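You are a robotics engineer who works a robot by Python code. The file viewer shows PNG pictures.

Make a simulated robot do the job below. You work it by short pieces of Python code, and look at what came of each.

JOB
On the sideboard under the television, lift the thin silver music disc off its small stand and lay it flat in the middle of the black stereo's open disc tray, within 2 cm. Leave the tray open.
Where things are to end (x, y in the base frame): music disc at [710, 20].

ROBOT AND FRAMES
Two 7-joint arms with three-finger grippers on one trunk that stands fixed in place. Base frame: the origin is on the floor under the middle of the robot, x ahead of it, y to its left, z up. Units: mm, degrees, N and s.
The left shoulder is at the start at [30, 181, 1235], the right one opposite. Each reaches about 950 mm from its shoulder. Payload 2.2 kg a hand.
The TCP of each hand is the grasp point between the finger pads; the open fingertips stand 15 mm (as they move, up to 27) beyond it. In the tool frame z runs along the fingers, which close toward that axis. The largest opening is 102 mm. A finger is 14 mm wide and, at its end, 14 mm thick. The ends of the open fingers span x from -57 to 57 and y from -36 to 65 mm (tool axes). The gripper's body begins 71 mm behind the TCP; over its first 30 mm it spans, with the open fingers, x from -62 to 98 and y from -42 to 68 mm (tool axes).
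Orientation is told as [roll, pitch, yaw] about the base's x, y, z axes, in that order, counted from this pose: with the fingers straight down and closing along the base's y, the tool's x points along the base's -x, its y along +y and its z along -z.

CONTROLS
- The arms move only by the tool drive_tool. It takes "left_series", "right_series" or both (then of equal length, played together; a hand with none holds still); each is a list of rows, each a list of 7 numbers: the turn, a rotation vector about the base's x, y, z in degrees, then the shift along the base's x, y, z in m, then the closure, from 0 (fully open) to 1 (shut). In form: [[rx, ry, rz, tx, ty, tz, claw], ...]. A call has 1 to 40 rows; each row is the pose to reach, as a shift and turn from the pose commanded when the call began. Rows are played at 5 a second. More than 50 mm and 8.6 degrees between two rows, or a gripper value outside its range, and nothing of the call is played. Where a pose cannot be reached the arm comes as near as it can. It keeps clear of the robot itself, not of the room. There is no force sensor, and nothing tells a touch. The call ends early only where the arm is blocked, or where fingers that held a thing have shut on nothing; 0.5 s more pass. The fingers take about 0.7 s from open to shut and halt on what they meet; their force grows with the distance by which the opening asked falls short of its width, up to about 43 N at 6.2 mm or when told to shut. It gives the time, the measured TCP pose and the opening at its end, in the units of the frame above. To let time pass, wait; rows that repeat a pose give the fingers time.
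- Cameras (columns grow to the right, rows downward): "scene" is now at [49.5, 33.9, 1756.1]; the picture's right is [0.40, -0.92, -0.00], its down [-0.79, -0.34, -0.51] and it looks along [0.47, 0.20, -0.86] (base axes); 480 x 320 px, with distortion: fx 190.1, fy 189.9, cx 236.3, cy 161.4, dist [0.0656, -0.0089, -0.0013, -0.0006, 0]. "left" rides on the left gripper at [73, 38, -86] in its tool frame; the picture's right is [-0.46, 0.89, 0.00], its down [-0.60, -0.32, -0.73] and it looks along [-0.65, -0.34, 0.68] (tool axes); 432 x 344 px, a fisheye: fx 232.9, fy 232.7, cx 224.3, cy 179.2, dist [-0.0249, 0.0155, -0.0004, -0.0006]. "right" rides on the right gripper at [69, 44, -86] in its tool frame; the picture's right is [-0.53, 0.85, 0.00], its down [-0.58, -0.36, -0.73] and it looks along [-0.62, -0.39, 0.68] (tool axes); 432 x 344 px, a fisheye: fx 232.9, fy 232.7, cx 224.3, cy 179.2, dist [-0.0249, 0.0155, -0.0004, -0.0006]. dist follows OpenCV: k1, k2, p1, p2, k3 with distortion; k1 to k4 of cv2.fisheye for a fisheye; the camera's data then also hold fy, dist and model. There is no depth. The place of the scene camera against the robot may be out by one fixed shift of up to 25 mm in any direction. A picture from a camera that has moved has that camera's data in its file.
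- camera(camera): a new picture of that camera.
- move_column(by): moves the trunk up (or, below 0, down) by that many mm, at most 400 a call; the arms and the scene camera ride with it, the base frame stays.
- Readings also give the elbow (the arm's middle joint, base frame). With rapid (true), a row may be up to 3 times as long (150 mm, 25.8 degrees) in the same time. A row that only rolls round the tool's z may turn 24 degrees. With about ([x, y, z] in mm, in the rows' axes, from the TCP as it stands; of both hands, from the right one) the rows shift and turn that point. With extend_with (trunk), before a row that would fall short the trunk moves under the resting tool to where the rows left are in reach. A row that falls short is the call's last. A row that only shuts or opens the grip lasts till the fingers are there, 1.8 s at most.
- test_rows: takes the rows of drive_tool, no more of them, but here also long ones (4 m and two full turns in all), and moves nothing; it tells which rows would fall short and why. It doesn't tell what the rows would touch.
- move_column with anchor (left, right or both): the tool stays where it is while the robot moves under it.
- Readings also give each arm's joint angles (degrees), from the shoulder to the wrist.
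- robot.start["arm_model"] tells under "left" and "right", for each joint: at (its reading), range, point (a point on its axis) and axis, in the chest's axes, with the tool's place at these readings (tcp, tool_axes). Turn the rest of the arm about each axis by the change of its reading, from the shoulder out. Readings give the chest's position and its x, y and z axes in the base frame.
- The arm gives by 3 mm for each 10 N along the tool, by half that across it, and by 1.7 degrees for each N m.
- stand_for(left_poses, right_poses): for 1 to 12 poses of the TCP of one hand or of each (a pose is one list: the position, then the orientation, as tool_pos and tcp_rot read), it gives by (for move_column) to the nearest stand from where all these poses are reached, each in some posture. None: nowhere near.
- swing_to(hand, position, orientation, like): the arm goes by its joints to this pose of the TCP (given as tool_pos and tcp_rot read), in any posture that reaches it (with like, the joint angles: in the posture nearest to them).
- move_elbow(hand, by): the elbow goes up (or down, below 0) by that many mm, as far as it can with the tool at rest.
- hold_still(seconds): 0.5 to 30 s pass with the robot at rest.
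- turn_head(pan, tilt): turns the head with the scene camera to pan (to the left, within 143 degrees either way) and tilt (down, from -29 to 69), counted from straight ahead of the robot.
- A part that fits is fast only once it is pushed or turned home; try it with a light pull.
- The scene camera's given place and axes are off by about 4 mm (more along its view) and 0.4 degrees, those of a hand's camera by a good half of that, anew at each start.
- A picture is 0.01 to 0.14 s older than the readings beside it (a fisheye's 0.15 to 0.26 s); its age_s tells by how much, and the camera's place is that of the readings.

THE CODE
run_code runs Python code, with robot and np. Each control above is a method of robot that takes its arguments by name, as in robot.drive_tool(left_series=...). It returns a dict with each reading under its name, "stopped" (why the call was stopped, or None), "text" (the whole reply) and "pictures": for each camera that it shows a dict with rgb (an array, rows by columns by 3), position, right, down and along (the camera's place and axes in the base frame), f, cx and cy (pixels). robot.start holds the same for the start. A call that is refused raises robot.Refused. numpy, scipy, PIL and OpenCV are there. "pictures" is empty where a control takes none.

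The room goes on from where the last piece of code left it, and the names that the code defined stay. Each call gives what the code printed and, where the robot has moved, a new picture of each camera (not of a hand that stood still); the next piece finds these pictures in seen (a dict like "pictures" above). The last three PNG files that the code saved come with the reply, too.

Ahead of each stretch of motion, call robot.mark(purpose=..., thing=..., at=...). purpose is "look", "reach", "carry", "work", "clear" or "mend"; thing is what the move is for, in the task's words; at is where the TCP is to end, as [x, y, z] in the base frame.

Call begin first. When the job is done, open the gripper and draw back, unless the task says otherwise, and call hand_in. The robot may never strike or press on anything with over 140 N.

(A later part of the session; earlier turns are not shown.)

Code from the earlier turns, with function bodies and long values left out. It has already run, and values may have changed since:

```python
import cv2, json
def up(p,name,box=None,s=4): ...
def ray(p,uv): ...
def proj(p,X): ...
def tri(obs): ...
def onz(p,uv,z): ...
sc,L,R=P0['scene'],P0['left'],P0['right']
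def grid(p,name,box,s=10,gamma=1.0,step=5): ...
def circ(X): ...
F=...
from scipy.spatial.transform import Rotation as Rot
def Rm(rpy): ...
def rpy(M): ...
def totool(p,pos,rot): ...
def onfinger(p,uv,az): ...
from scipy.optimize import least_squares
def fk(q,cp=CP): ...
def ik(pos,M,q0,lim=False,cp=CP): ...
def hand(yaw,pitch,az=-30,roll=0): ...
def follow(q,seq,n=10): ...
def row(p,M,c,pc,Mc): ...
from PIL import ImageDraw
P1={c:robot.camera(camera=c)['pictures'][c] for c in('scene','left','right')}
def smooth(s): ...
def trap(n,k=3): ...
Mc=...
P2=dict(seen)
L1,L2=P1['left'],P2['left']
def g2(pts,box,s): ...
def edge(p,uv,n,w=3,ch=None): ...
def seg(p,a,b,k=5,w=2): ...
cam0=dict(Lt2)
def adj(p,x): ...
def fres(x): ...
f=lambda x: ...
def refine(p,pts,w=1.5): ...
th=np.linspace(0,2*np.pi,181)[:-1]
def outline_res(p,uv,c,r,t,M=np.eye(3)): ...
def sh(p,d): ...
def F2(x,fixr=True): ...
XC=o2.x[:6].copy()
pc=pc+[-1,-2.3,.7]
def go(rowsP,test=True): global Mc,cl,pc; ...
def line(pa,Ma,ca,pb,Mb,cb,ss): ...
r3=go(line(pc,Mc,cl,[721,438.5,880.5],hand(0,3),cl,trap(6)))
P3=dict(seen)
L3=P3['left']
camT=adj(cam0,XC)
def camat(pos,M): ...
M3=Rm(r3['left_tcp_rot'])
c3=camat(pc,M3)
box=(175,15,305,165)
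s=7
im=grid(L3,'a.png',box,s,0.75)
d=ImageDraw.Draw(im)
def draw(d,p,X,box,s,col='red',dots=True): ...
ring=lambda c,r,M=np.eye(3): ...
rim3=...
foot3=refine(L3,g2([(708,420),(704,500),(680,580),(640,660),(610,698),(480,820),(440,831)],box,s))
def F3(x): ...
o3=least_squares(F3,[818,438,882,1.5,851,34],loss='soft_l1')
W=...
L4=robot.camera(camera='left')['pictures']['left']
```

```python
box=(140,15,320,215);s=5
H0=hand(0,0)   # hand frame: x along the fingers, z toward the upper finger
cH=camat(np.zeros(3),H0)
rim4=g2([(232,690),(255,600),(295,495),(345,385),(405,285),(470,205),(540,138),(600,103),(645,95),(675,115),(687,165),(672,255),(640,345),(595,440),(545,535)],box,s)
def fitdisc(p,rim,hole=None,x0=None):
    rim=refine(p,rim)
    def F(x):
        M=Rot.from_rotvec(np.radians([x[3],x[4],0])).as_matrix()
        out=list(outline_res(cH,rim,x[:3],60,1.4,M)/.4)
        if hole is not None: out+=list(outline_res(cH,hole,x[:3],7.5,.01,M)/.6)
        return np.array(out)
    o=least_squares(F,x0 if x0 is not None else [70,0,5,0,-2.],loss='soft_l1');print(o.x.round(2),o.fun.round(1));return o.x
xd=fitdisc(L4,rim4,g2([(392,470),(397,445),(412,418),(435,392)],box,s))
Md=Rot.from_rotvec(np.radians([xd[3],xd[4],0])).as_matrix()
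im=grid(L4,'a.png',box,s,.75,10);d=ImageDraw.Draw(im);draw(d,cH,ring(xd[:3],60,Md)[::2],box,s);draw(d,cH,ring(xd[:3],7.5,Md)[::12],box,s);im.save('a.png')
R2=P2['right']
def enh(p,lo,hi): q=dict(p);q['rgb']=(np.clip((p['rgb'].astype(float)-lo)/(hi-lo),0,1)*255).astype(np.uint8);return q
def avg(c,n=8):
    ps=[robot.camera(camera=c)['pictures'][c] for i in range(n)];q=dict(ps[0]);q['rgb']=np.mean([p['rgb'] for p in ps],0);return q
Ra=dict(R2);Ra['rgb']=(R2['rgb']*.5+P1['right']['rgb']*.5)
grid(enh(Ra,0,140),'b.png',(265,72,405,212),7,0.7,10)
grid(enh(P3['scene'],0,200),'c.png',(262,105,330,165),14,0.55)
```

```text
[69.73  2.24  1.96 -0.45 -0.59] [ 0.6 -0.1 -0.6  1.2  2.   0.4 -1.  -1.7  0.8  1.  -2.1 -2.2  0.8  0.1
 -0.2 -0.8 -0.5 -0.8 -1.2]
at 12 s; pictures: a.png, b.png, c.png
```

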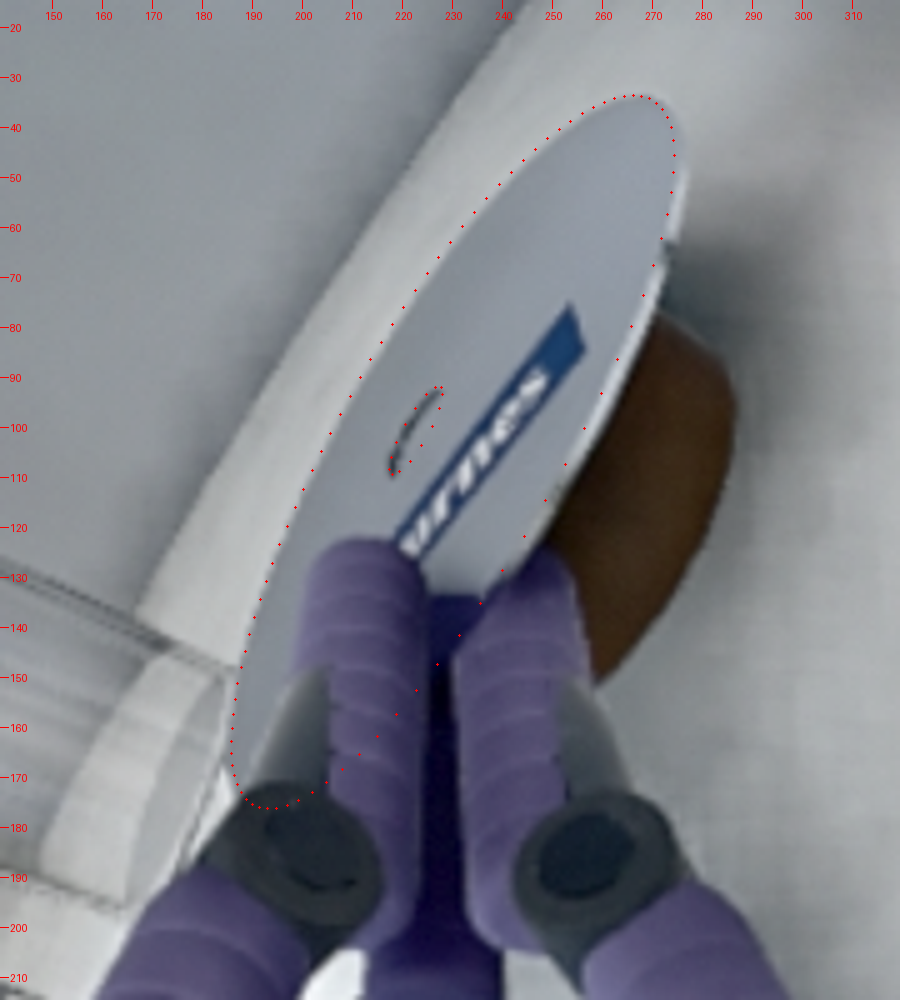

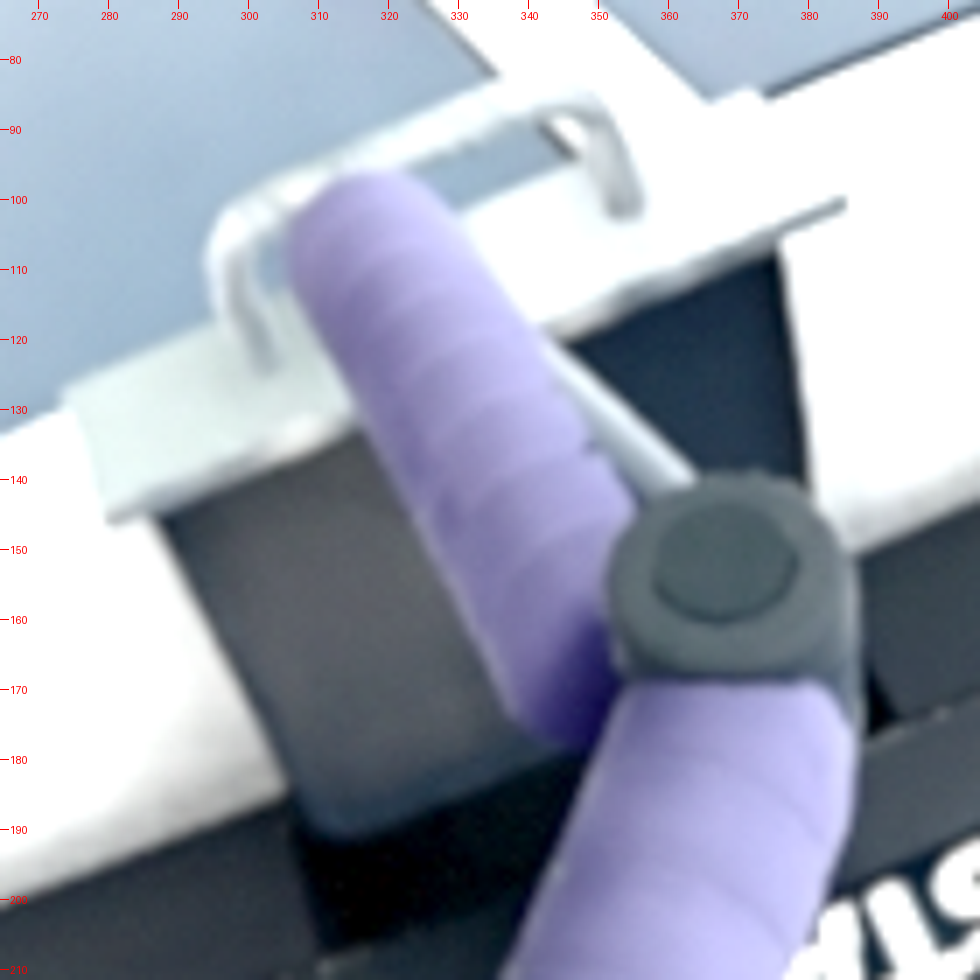

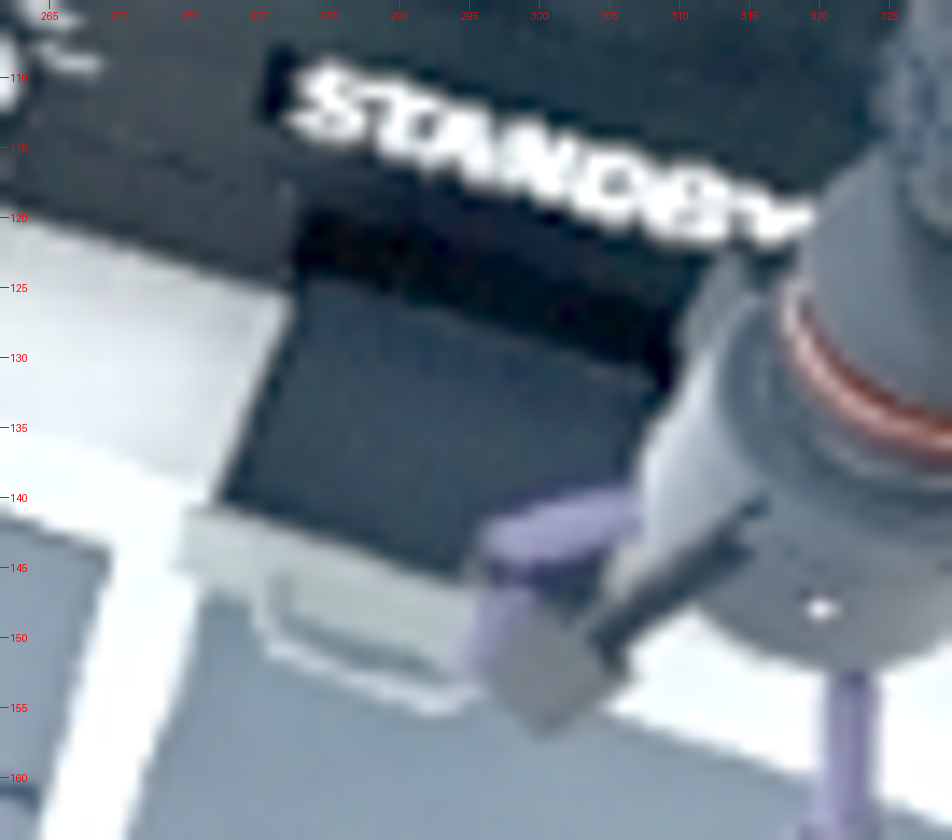

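```python
La,L1a=adj(L,XC),adj(L1,XC)
print('knob',tri([(La,(232.5,236)),(R,(429,113.5)),(sc,(257,123.2))]))
for k,o in F.items():
    if 'L' in o and 'R' in o: print(k,tri([(La,o['L']),(R,o['R'])]))
print('corner',onz(La,(273.5,197.2),850),onz(L1a,(279.5,235.5),850))
from scipy.interpolate import CubicSpline,PchipInterpolator
dT=H0.T@np.array([70,1.5,2.])   # disc centre in tool axes
c0=pc+Mc@dT
K=np.array([np.r_[c0,0,.7],[815,441,905,0,1.5],[765,430,930,-8,4],[700,360,940,-28,6],[668,250,943,-50,8],[678,135,940,-68,9],[705,40,930,-80,10]])
u=np.r_[0,np.cumsum(np.linalg.norm(np.diff(K[:,:3],axis=0),axis=1)**.7)];u/=u[-1]
sp=PchipInterpolator(u,K)
W=[]
for s_ in trap(20,3):
    k=sp(s_);M=hand(k[3],k[4]);W.append((k[:3]-M@dT,M,1.0))
def boxd(X,lo,hi): return np.linalg.norm(np.maximum(0,np.maximum(np.array(lo)-X,X-np.array(hi))),axis=-1).min().round(0)
OB=dict(stereo=([785,-290,850],[1100,322,1010]),knob=([755,195,900],[790,245,955]),board=([686,-900,0],[1150,1000,851]),plate=([630,-58,862],[642,90,906]))
def body(p,M): return np.concatenate([ring([0,0,z],45) for z in np.arange(-71,-270,-15)])@M.T+p
prev=pc
for p,M,c in W:
    D=ring(p+M@dT,60,M@H0.T)
    print(p.round(0),round(np.linalg.norm(p-prev)),{k:(int(boxd(D,*b)),int(boxd(body(p,M),*b))) for k,b in OB.items()});prev=p
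print(robot.test_rows(left_series=[row(p,M,c,pc,Mc) for p,M,c in W])['text'])
```

```text
knob (array([768.6, 219.2, 935.1]), [2.5, 5.1, 2.9])
plate top +y (array([636.9,  87.5, 904.9]), [3.0, 3.0])
plate top -y (array([633.4, -53.3, 907.3]), [1.0, 1.0])
plate bot +y (array([633.8,  87.9, 871.5]), [1.9, 1.9])
plate bot -y (array([633.3, -54.8, 870.4]), [0.4, 0.4])
handle +y (array([632. ,  51.4, 888.6]), [0.5, 0.5])
handle -y (array([632.6, -18.8, 887.5]), [0.4, 0.4])
slot top +y (array([783.2,  90.6, 905.3]), [2.1, 2.1])
slot top -y (array([780.2, -56.3, 907. ]), [1.2, 1.2])
tray back -y (array([773.9, -51.4, 879.5]), [1.6, 1.6])
tray back +y (array([772.4,  83.3, 879.3]), [1.1, 1.1])
disp bot +y (array([780.4, 116.4, 939.6]), [2.4, 2.4])
disp top +y (array([781.2, 115.6, 972.6]), [1.6, 1.6])
button2 (array([779. , 218.6, 879.1]), [0.9, 0.9])
corner [792.21142709 316.8410631  850.        ] [800.88084409 313.46291263 850.        ]
[750. 439. 886.] 7 {'stereo': (59, 129), 'knob': (139, 168), 'board': (35, 8), 'plate': (333, 304)}
[747. 439. 899.] 14 {'stereo': (59, 131), 'knob': (138, 169), 'board': (48, 12), 'plate': (332, 304)}
[736. 440. 915.] 19 {'stereo': (58, 142), 'knob': (135, 176), 'board': (61, 31), 'plate': (326, 306)}
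[711. 439. 928.] 28 {'stereo': (53, 168), 'knob': (130, 196), 'board': (71, 60), 'plate': (312, 312)}
[688. 437. 935.] 24 {'stereo': (48, 192), 'knob': (122, 215), 'board': (76, 82), 'plate': (297, 317)}
[668. 426. 939.] 23 {'stereo': (40, 211), 'knob': (105, 229), 'board': (79, 100), 'plate': (274, 317)}
[650. 410. 943.] 25 {'stereo': (34, 225), 'knob': (86, 239), 'board': (82, 114), 'plate': (246, 313)}
[638. 391. 945.] 22 {'stereo': (33, 229), 'knob': (68, 244), 'board': (83, 121), 'plate': (218, 308)}
[629. 371. 947.] 22 {'stereo': (38, 224), 'knob': (51, 244), 'board': (83, 124), 'plate': (191, 300)}
[623. 348. 949.] 24 {'stereo': (48, 213), 'knob': (38, 237), 'board': (84, 125), 'plate': (160, 288)}
[620. 322. 950.] 26 {'stereo': (55, 198), 'knob': (30, 218), 'board': (84, 122), 'plate': (130, 272)}
[623. 297. 951.] 26 {'stereo': (57, 180), 'knob': (27, 194), 'board': (84, 115), 'plate': (101, 254)}
[630. 270. 951.] 27 {'stereo': (56, 160), 'knob': (26, 167), 'board': (83, 106), 'plate': (73, 233)}
[637. 242. 950.] 29 {'stereo': (53, 142), 'knob': (24, 138), 'board': (82, 97), 'plate': (48, 210)}
[646. 215. 950.] 29 {'stereo': (49, 127), 'knob': (30, 110), 'board': (80, 87), 'plate': (31, 185)}
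[654. 187. 948.] 29 {'stereo': (45, 113), 'knob': (44, 86), 'board': (79, 79), 'plate': (28, 161)}
[665. 161. 946.] 29 {'stereo': (39, 97), 'knob': (62, 67), 'board': (76, 71), 'plate': (26, 136)}
[678. 134. 944.] 30 {'stereo': (30, 79), 'knob': (82, 49), 'board': (73, 63), 'plate': (24, 111)}
[687. 117. 941.] 20 {'stereo': (23, 67), 'knob': (96, 37), 'board': (70, 59), 'plate': (23, 95)}
[691. 108. 940.] 10 {'stereo': (20, 61), 'knob': (104, 33), 'board': (69, 58), 'plate': (23, 87)}
every row is in reach
at 12 s; pictures: scene
```

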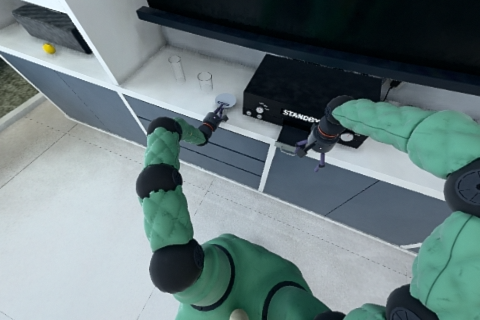

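```python
robot.mark(purpose='carry',thing='music disc',at=[700,86,900])
r5=go(W)
L5=robot.camera(camera='left')['pictures']['left'];up(enh(L5,0,200),'a.png',None,3)
```

```text
stopped None t 16.3 pos [691.8, 107.3, 940.7] cmd [691.5 108.  940.2] rot err [-0.05  0.06  0.18] gap 2.1 [17.0, 64.0, 8.0, 58.1, 63.4, 75.2, 17.8]
at 16 s; pictures: scene, left, a.png
```

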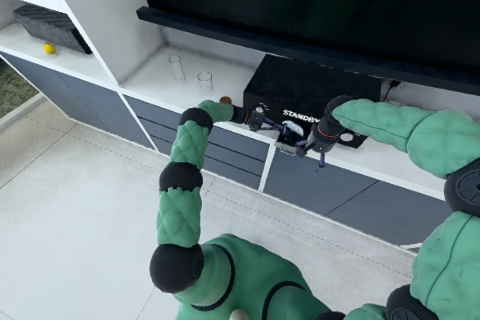

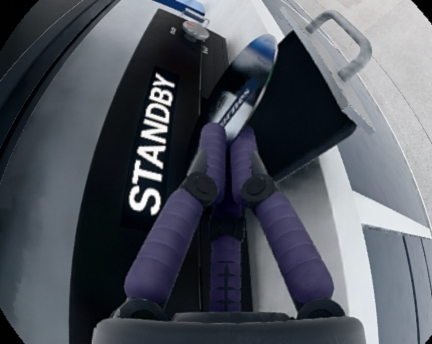

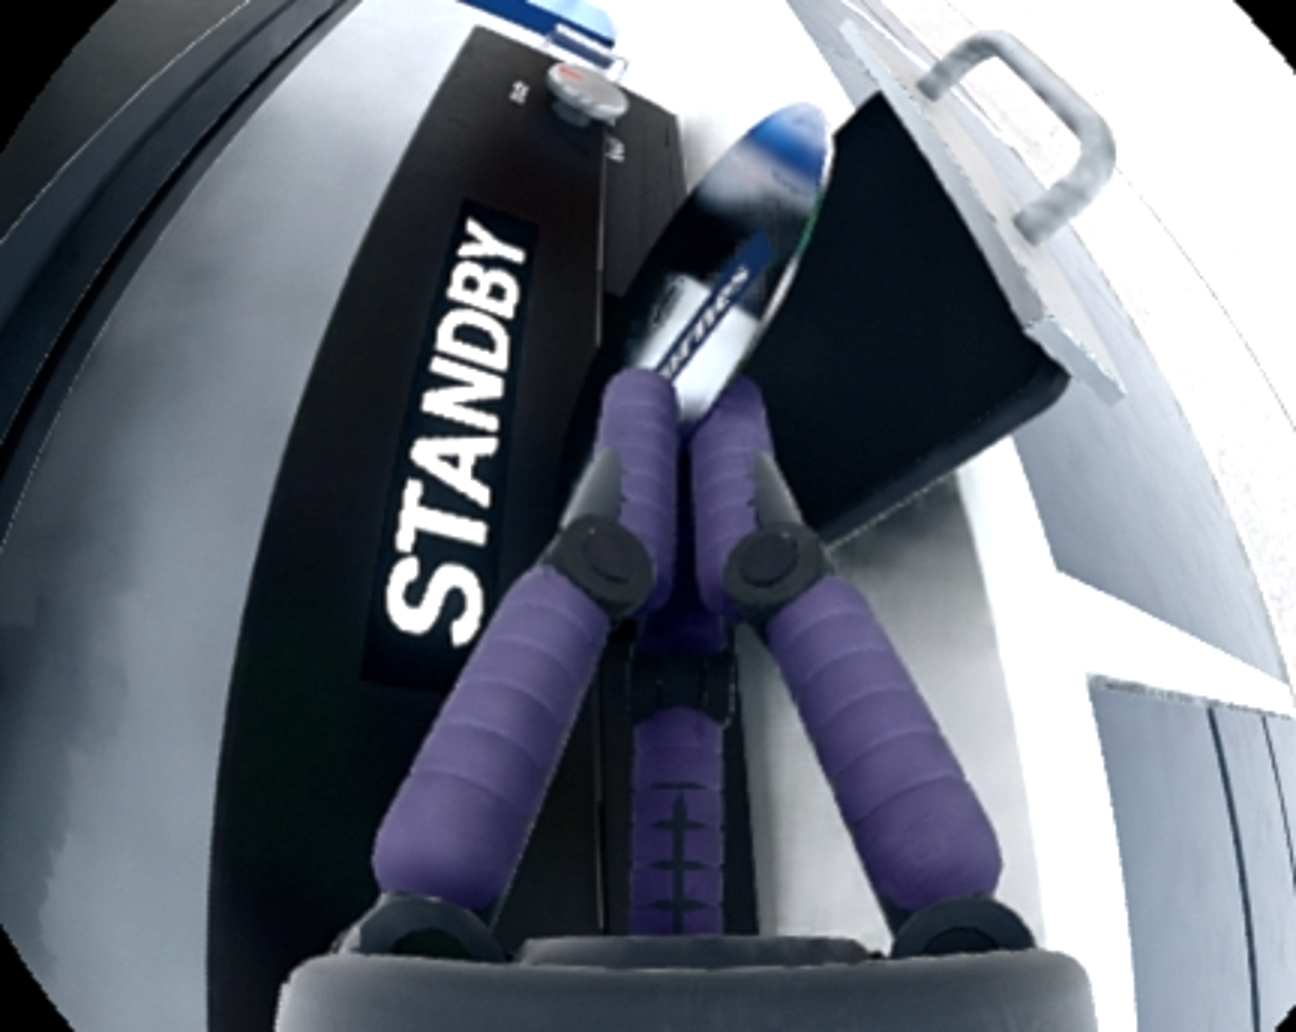

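```python
L5a=avg('left',10);R5a=avg('right',10)
grid(enh(L5a,0,90),'a.png',(255,15,385,195),6,0.6,10)
grid(enh(L5a,60,255),'b.png',(265,0,395,145),7,1,10)
grid(enh(R5a,0,255),'c.png',(262,72,432,242),6,0.6,10)
```

```text
at 16 s; pictures: a.png, b.png, c.png
```

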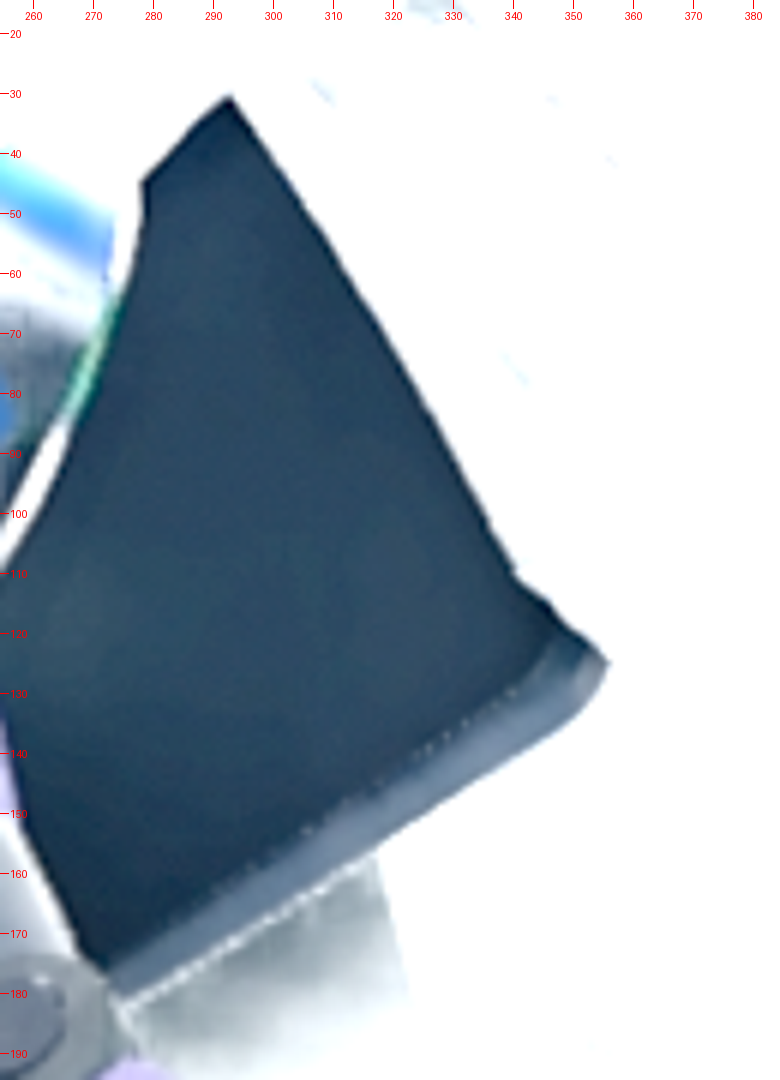

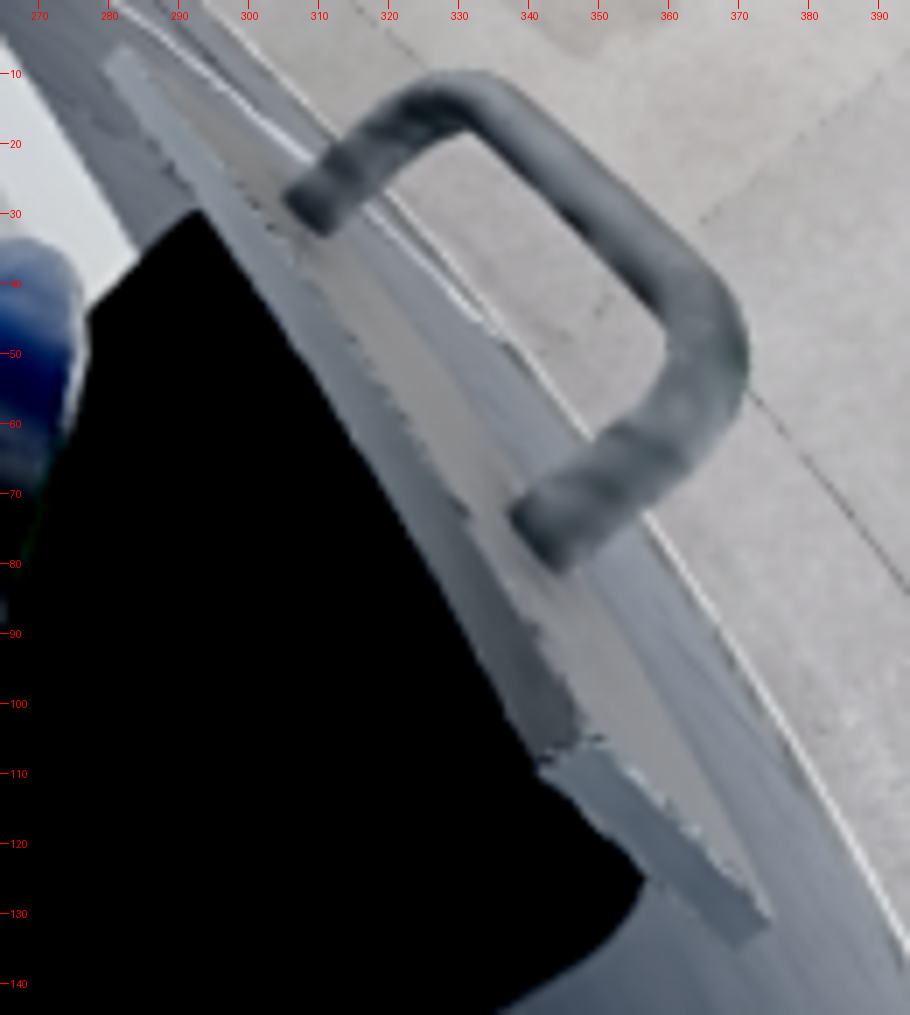

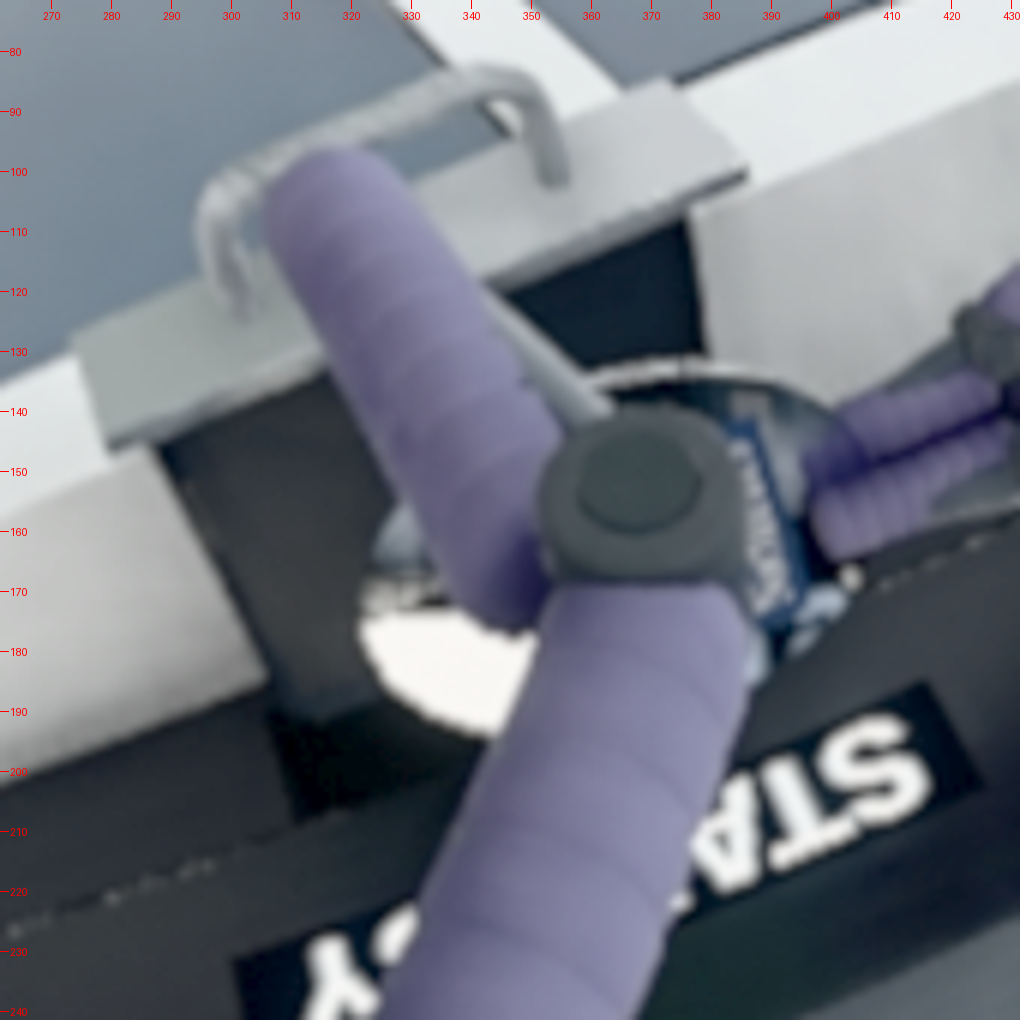

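```python
M5=Rm(r5['left_tcp_rot']);c5=camat(pc,M5);c5['rgb']=L5a['rgb'];print(c5['position'],adj(L5,XC)['position'])
V=dict(L=La,L1=L1a,L5=c5,R=R,R5=R5a)
names=['x0','x1','hw','z0','z1','hh','tw','zt','zb','xb','yc','psi','xe','zs']
g0=[634,640,71,870,906,35,66,878,872,774,17,0,688,850]
PT=[('L5','x1',1,'hw','z1',(341.3,109)),('L5','x0',1,'hw','z1',(349.5,104)),('L5','x0',1,'hw','z0',(374.7,131.3)),('L5','x1',1,'hw','z0',(369.5,135)),('L5','x1',-1,'hw','z1',(279,9)),('L5','x0',-1,'hw','z1',(282.5,5.7)),
('L5','x0',1,'hh','zm',(341.3,76.7)),('L5','x0',-1,'hh','zm',(308,30.3)),
('R5','x0',1,'hw','z0',(372,84)),('R5','x1',1,'hw','z1',(386,100.8)),('R5','x0',-1,'hw','z0',(273,127.5)),('R5','x1',-1,'hw','z1',(279.7,147)),
('R','x0',1,'hw','z0',(340,57.5)),('R','x1',1,'hw','z1',(350.3,68.5)),('R','x0',-1,'hw','z0',(262,93)),('R','x1',-1,'hw','z1',(267,105.5)),
('L','x0',-1,'hw','z1',(108,221.5)),('L','x1',1,'hw','z1',(149.8,209.3)),('L','x0',1,'hh','zm',(137,204.5)),('L','x0',-1,'hh','zm',(118,211.5)),
('L1','x1',1,'hw','z1',(140.8,251)),('L1','x0',1,'hh','zm',(127.7,243.7))]
LN=[('L5',1,'zt',[(273,176.3),(300,157),(320,143.3),(340,129.7)]),('L5',1,'zb',[edge(L5a,q,(.55,.83),1.5)[0] for q in[(320,153),(332,145),(345,137)]]),('L5',-1,'zt',[edge(L5a,q,(.7,.7),1.5)[0] for q in[(280,42.3),(285,36.8)]]),
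('R5',-1,'zt',seg(R5a,(289,150),(304,181),3)),('R5',1,'zt',seg(R5a,(376.3,111),(378.7,128),2)),
('R',-1,'zt',seg(R,(275,110),(292,143),3)),('R',1,'zt',seg(R,(345.5,78),(355.5,115),3)),
('L',-1,'zt',seg(L,(124,221),(138,232),2)),('L',1,'zb',seg(L,(156,202),(179,221),3)),('L1',1,'zb',seg(L1,(147,240),(174,256),3))]
ED=[('L5',[edge(L5a,q,(1,-.3),2)[0] for q in[(318,163),(322,178),(331,215),(340,260),(275,20)]]),('R',[(347.5,80.5),(385,63),(275,112)]),('R5',[(380,105.5),(410,92.3),(270,152)]),('L',[(160,203.5),(213,185.5)])]
def FT(x,ret=False):
    g=dict(zip(names,x[:14]));g['zm']=(g['z0']+g['z1'])/2
    Q=Rot.from_euler('z',g['psi'],degrees=True).as_matrix();O=np.array([708,g['yc'],0])
    w=lambda a,b,c:Q@np.array([a-708,b,c])+O
    cs={k:sh(adj(p,x[14:20]) if k[0]=='R' else adj(p,x[35:41]),x[20+3*i:23+3*i]) for i,(k,p) in enumerate(V.items())}
    if ret: return g,cs
    out=[x[14:17]/2,x[17:20]/.25,x[20:35]/1.,x[35:38]/.6,x[38:41]/.12]
    for v,a,sg,b,c,uv in PT: out.append((proj(cs[v],w(g[a],sg*g[b],g[c]))-uv)/.6)
    def lres(p,A,B,uv):
        n=np.cross(A-p['position'],B-p['position']);n/=np.linalg.norm(n);return ray(p,np.array(uv))@n*233/.6
    for v,sg,z,uv in LN: out.append(lres(cs[v],w(640,sg*g['tw'],g[z]),w(770,sg*g['tw'],g[z]),uv))
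    for v,uv in ED: out.append(lres(cs[v],w(g['xe'],0,g['zs']),w(g['xe'],100,g['zs']),uv))
    for v,uv in [('L',[(155,237.7),(170,234.2)]),('L1',[(150,269.7),(170,267.5)]),('R',[(303,150.3),(318,144)]),('R5',[(318,190.5),(338,181)])]:
        out.append(lres(cs[v],w(g['xb'],0,g['zt']),w(g['xb'],100,g['zt']),uv))
    return np.concatenate(out)
ot=least_squares(FT,np.r_[g0,np.zeros(27)],loss='soft_l1');G,CS=FT(ot.x,True)
print({k:round(float(v),1) for k,v in G.items()},ot.x[14:].round(2),ot.fun[27:].round(1))
```

```text
[612.90871111 171.71819002 997.96507699] [613.75231809 169.12535567 999.69040953]
{'x0': 631.9, 'x1': 637.0, 'hw': 71.2, 'z0': 873.2, 'z1': 907.8, 'hh': 34.7, 'tw': 65.8, 'zt': 886.1, 'zb': 876.5, 'xb': 769.9, 'yc': 20.9, 'psi': -0.3, 'xe': 690.3, 'zs': 847.8, 'zm': 890.5} [ 1.61  0.39 -2.61  0.18  0.17  0.29  0.02 -0.08  0.09 -0.    0.58 -1.07
 -0.   -1.38  0.31 -0.36  0.74 -0.21  0.34 -0.21  0.65  0.04 -0.85  0.21
  0.07  0.01 -0.04] [  0.1   0.1  -0.7  -0.9   1.4  -0.7  -1.    0.2   1.1   0.    1.   -0.5
  -1.3   0.7   0.2   0.5  -0.3   0.1   1.1   0.3  -0.5  -0.6  -0.6   0.3
   0.2   0.5   0.7  -0.4  -0.2   0.   -0.6   0.2  -0.3  -0.6  -0.3  -1.2
   1.7   0.9   1.    1.1  -0.5  -1.2   0.5   0.2  -2.1   0.4   1.1   1.3
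  -0.2  -0.3  -0.   -0.5  -0.5   0.4   0.4   0.1  -0.2  -0.2   0.5   0.3
   0.4   0.1   0.   -0.7  -1.1  -1.2   0.2   0.1  -0.4   0.2   0.8   0.3
   0.2  -0.2   0.5  -0.1 -16.5   1.4  -1.9   0.5   0.4  -0.3  -1.    0.
   0.6   0.2   0.4  -0.8  -0.2   0.    0.2   0.7  -1.4]
at 16 s; pictures: none, as the robot has not moved
```

```python
L5a=avg('left',30)
def stretch(p,name,box,s,lo,hi,cm=True):
    g=p['rgb'].astype(float).mean(2);g=np.clip((g-lo)/(hi-lo),0,1)
    a=cv2.applyColorMap((g*255).astype(np.uint8),cv2.COLORMAP_TURBO)[...,::-1] if cm else np.repeat((g*255).astype(np.uint8)[...,None],3,2)
    q=dict(p);q['rgb']=a;return grid(q,name,box,s,1,10)
print(L5a['rgb'][80,300],L5a['rgb'][38,290],L5a['rgb'][148,320],L1['rgb'][258,155],L1['rgb'][267,160],Ra['rgb'][165,315],Ra['rgb'][186,320])
stretch(L5a,'a.png',(255,15,375,195),6,10,26,False)
stretch(L1,'b.png',(110,230,195,285),12,8,40,False)
stretch(Ra,'c.png',(275,100,395,205),9,15,45,False)
```

```text
[ 5.23333333 11.63333333 17.86666667] [ 1.4         7.16666667 14.06666667] [22.2        30.73333333 40.63333333] [24 28 34] [15 21 29] [30.5 33.5 37.5] [11.5 17.5 25.5]
at 16 s; pictures: a.png, b.png, c.png
```

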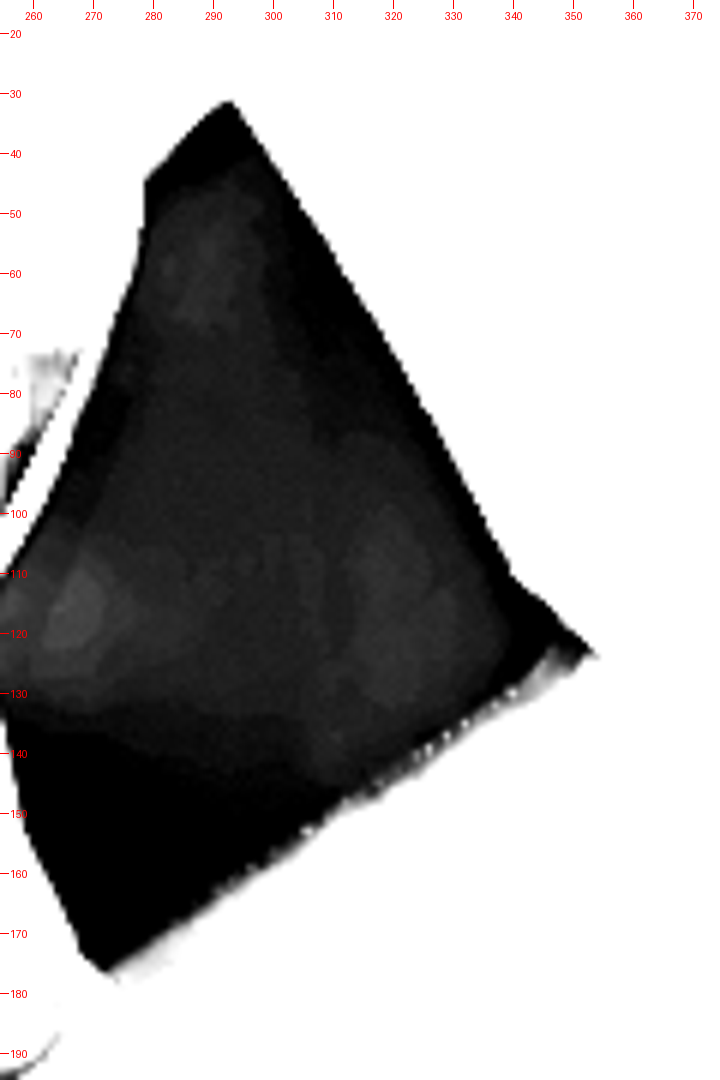

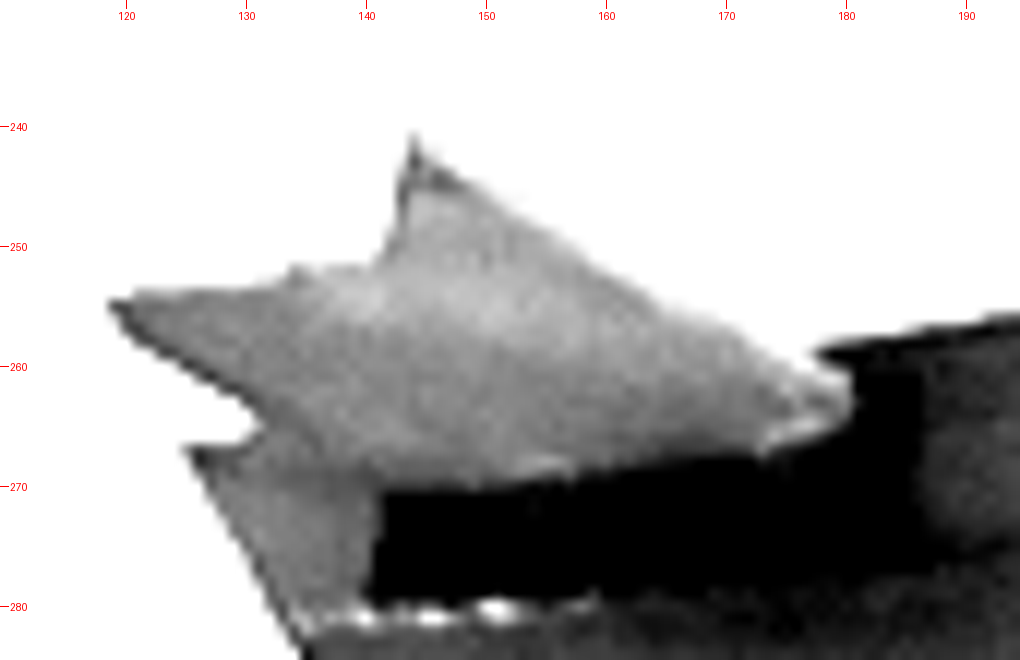

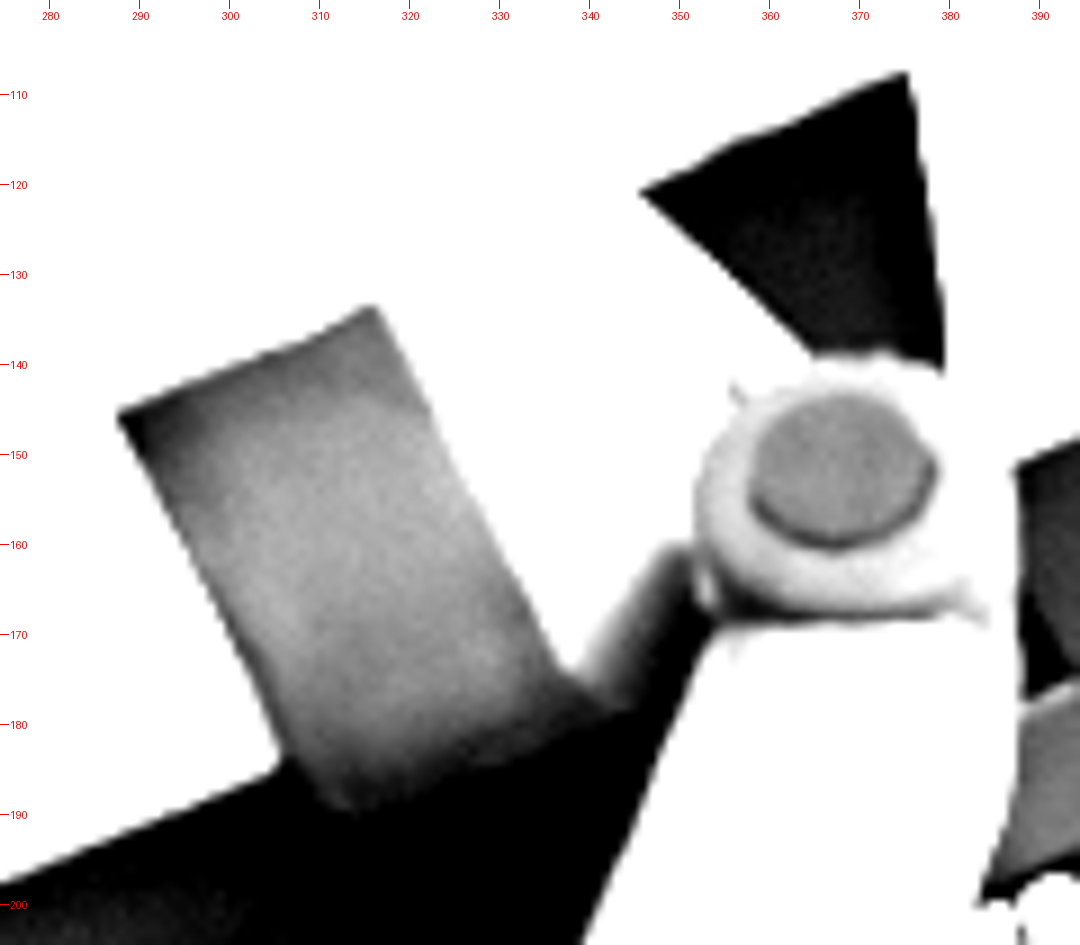

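```python
def rrect(x0,x1,y0,y1,z,rad=8,n=8):
    P=[]
    for cx,cy,a in((x1-rad,y1-rad,0),(x0+rad,y1-rad,90),(x0+rad,y0+rad,180),(x1-rad,y0+rad,270)):
        t=np.radians(a+np.linspace(0,90,n));P+=list(np.c_[cx+rad*np.cos(t),cy+rad*np.sin(t),z+0*t])
    P.append(P[0]);P=np.array(P);s=np.r_[0,np.cumsum(np.linalg.norm(np.diff(P,axis=0),axis=1))];q=np.arange(0,s[-1],2.5)
    return np.stack([np.interp(q,s,P[:,i]) for i in range(3)],1)
def traydraw(d,p,box,s):
    draw(d,p,rrect(G['x1'],G['xb'],G['yc']-G['tw'],G['yc']+G['tw'],G['zt']),box,s,'red')
    draw(d,p,rrect(G['x1'],G['xb'],G['yc']-G['tw'],G['yc']+G['tw'],G['zb']),box,s,'yellow')
box=(175,10,385,210);s=5
im=grid(enh(L5a,0,120),'a.png',box,s,.55,10);d=ImageDraw.Draw(im);traydraw(d,CS['L5'],box,s);draw(d,cH,ring(xd[:3],60,Md)[::2],box,s,'lime');im.save('a.png')
box=(270,90,400,210);s=8
im=grid(enh(Ra,0,120),'b.png',box,s,.55,10);d=ImageDraw.Draw(im);traydraw(d,CS['R5'],box,s);im.save('b.png')
box=(110,228,195,285);s=12
im=grid(enh(L1,0,120),'c.png',box,s,.55,10);d=ImageDraw.Draw(im);traydraw(d,CS['L1'],box,s);im.save('c.png')
```

```text
at 16 s; pictures: a.png, b.png, c.png
```

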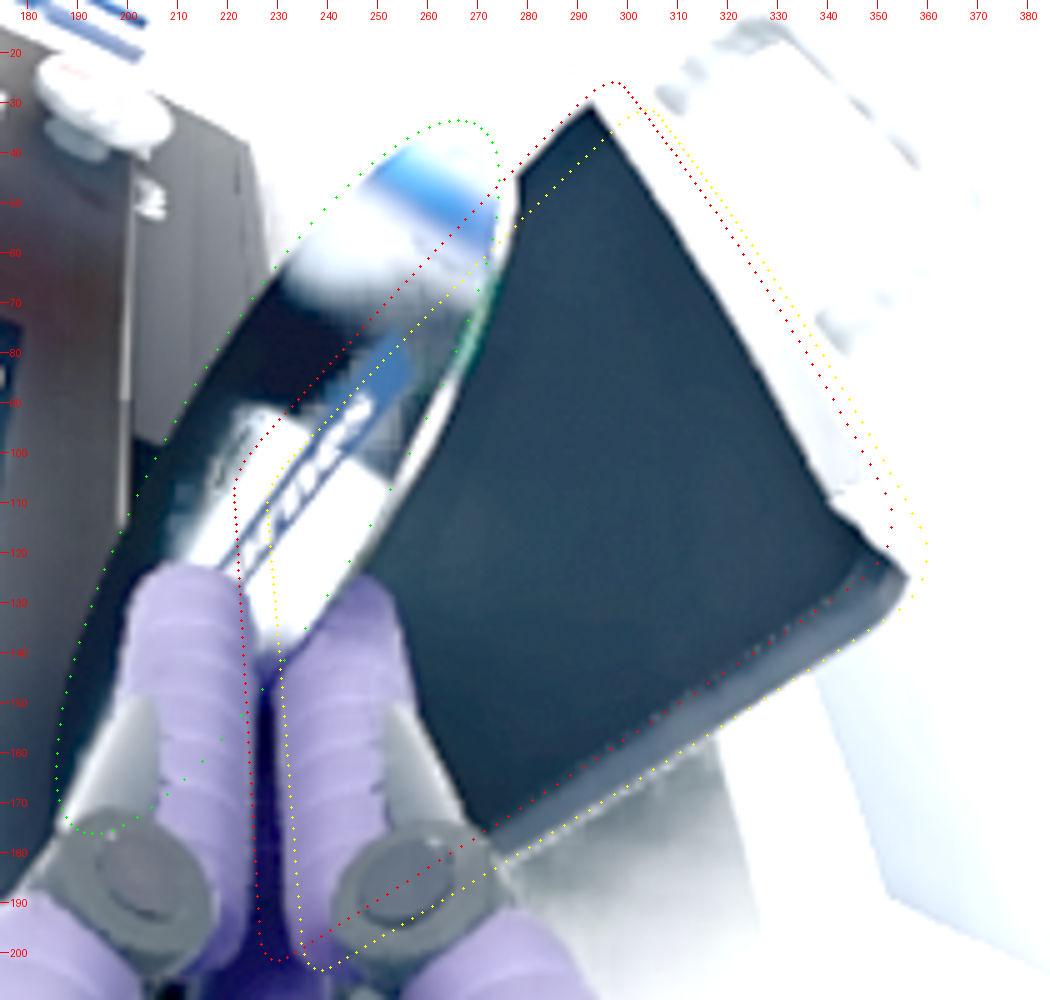

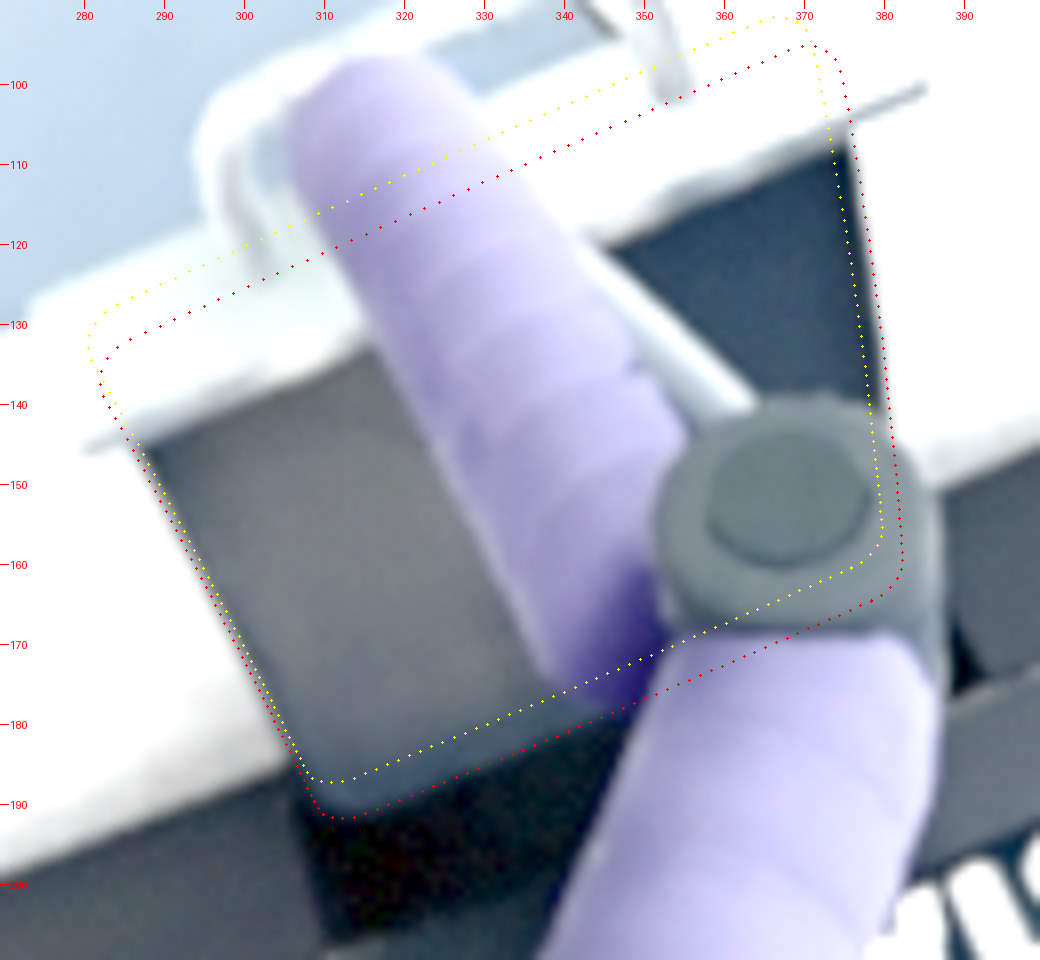

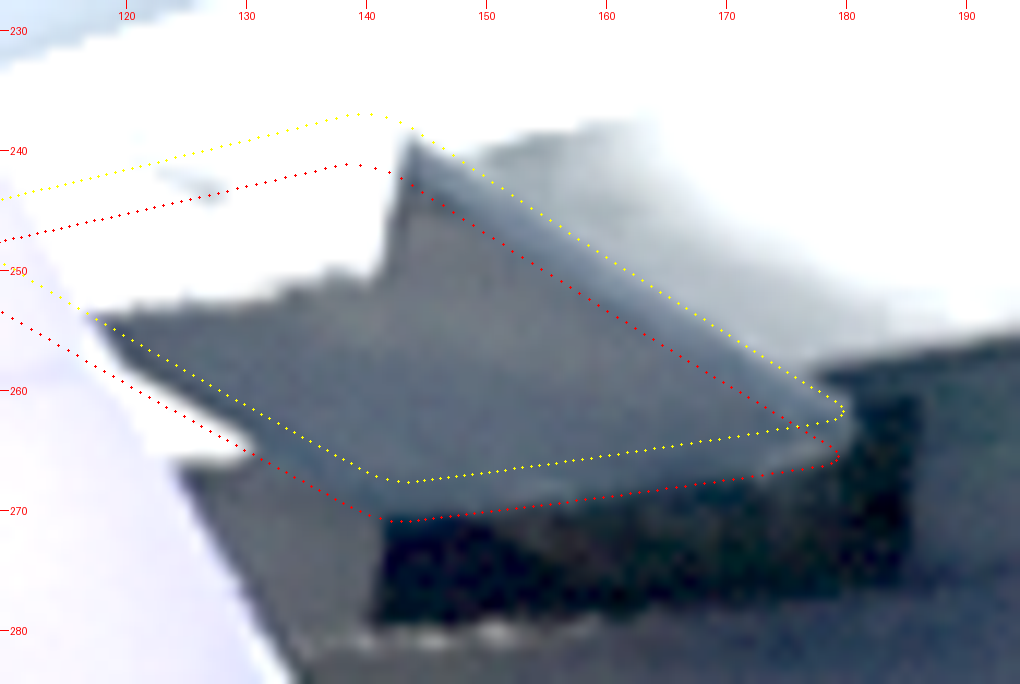

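```python
dT=H0.T@np.array([69.8,2.0,2.])
K=np.array([np.r_[pc+Mc@dT,-80,10],[705,25,914,-85,13],[705,21,896.8,-86,14.3]])
sp=PchipInterpolator([0,.52,1],K);W=[]
for s_ in smooth(np.linspace(0,1,9)[1:]):
    k=sp(s_);M=hand(k[3],k[4]);W.append((k[:3]-M@dT,M,1.0))
r6=go(W)
L6=avg('left',8);R6=avg('right',8)
M6=Rm(r6['left_tcp_rot']);c6=camat(pc,M6);print(c6['position'],adj(L6,XC)['position'])
box=(175,10,385,240);s=5
im=grid(enh(L6,0,200),'a.png',box,s,.55,10);d=ImageDraw.Draw(im);traydraw(d,sh(c6,[0,-1.4,.3]),box,s);draw(d,cH,ring(xd[:3],60,Md)[::2],box,s,'lime');im.save('a.png')
box=(270,90,420,210);s=8
im=grid(enh(R6,0,240),'b.png',box,s,.55,10);d=ImageDraw.Draw(im);traydraw(d,CS['R5'],box,s);draw(d,CS['R5'],ring(pc+M6@dT+[0,-1.4,.3],60,M6@H0.T)[::2],box,s,'lime');im.save('b.png')
```

```text
stopped None t 18.8 pos [699.6, 88.6, 912.0] cmd [698.3  88.8 912.1] rot err [-0.03 -0.19  0.02] gap 2.1 [15.1, 72.5, 4.4, 48.6, 56.2, 78.0, 22.8]
[627.01326999 156.10741312 975.15541775] [627.55716753 153.42044345 974.68212269]
at 19 s; pictures: scene, left, a.png, b.png
```

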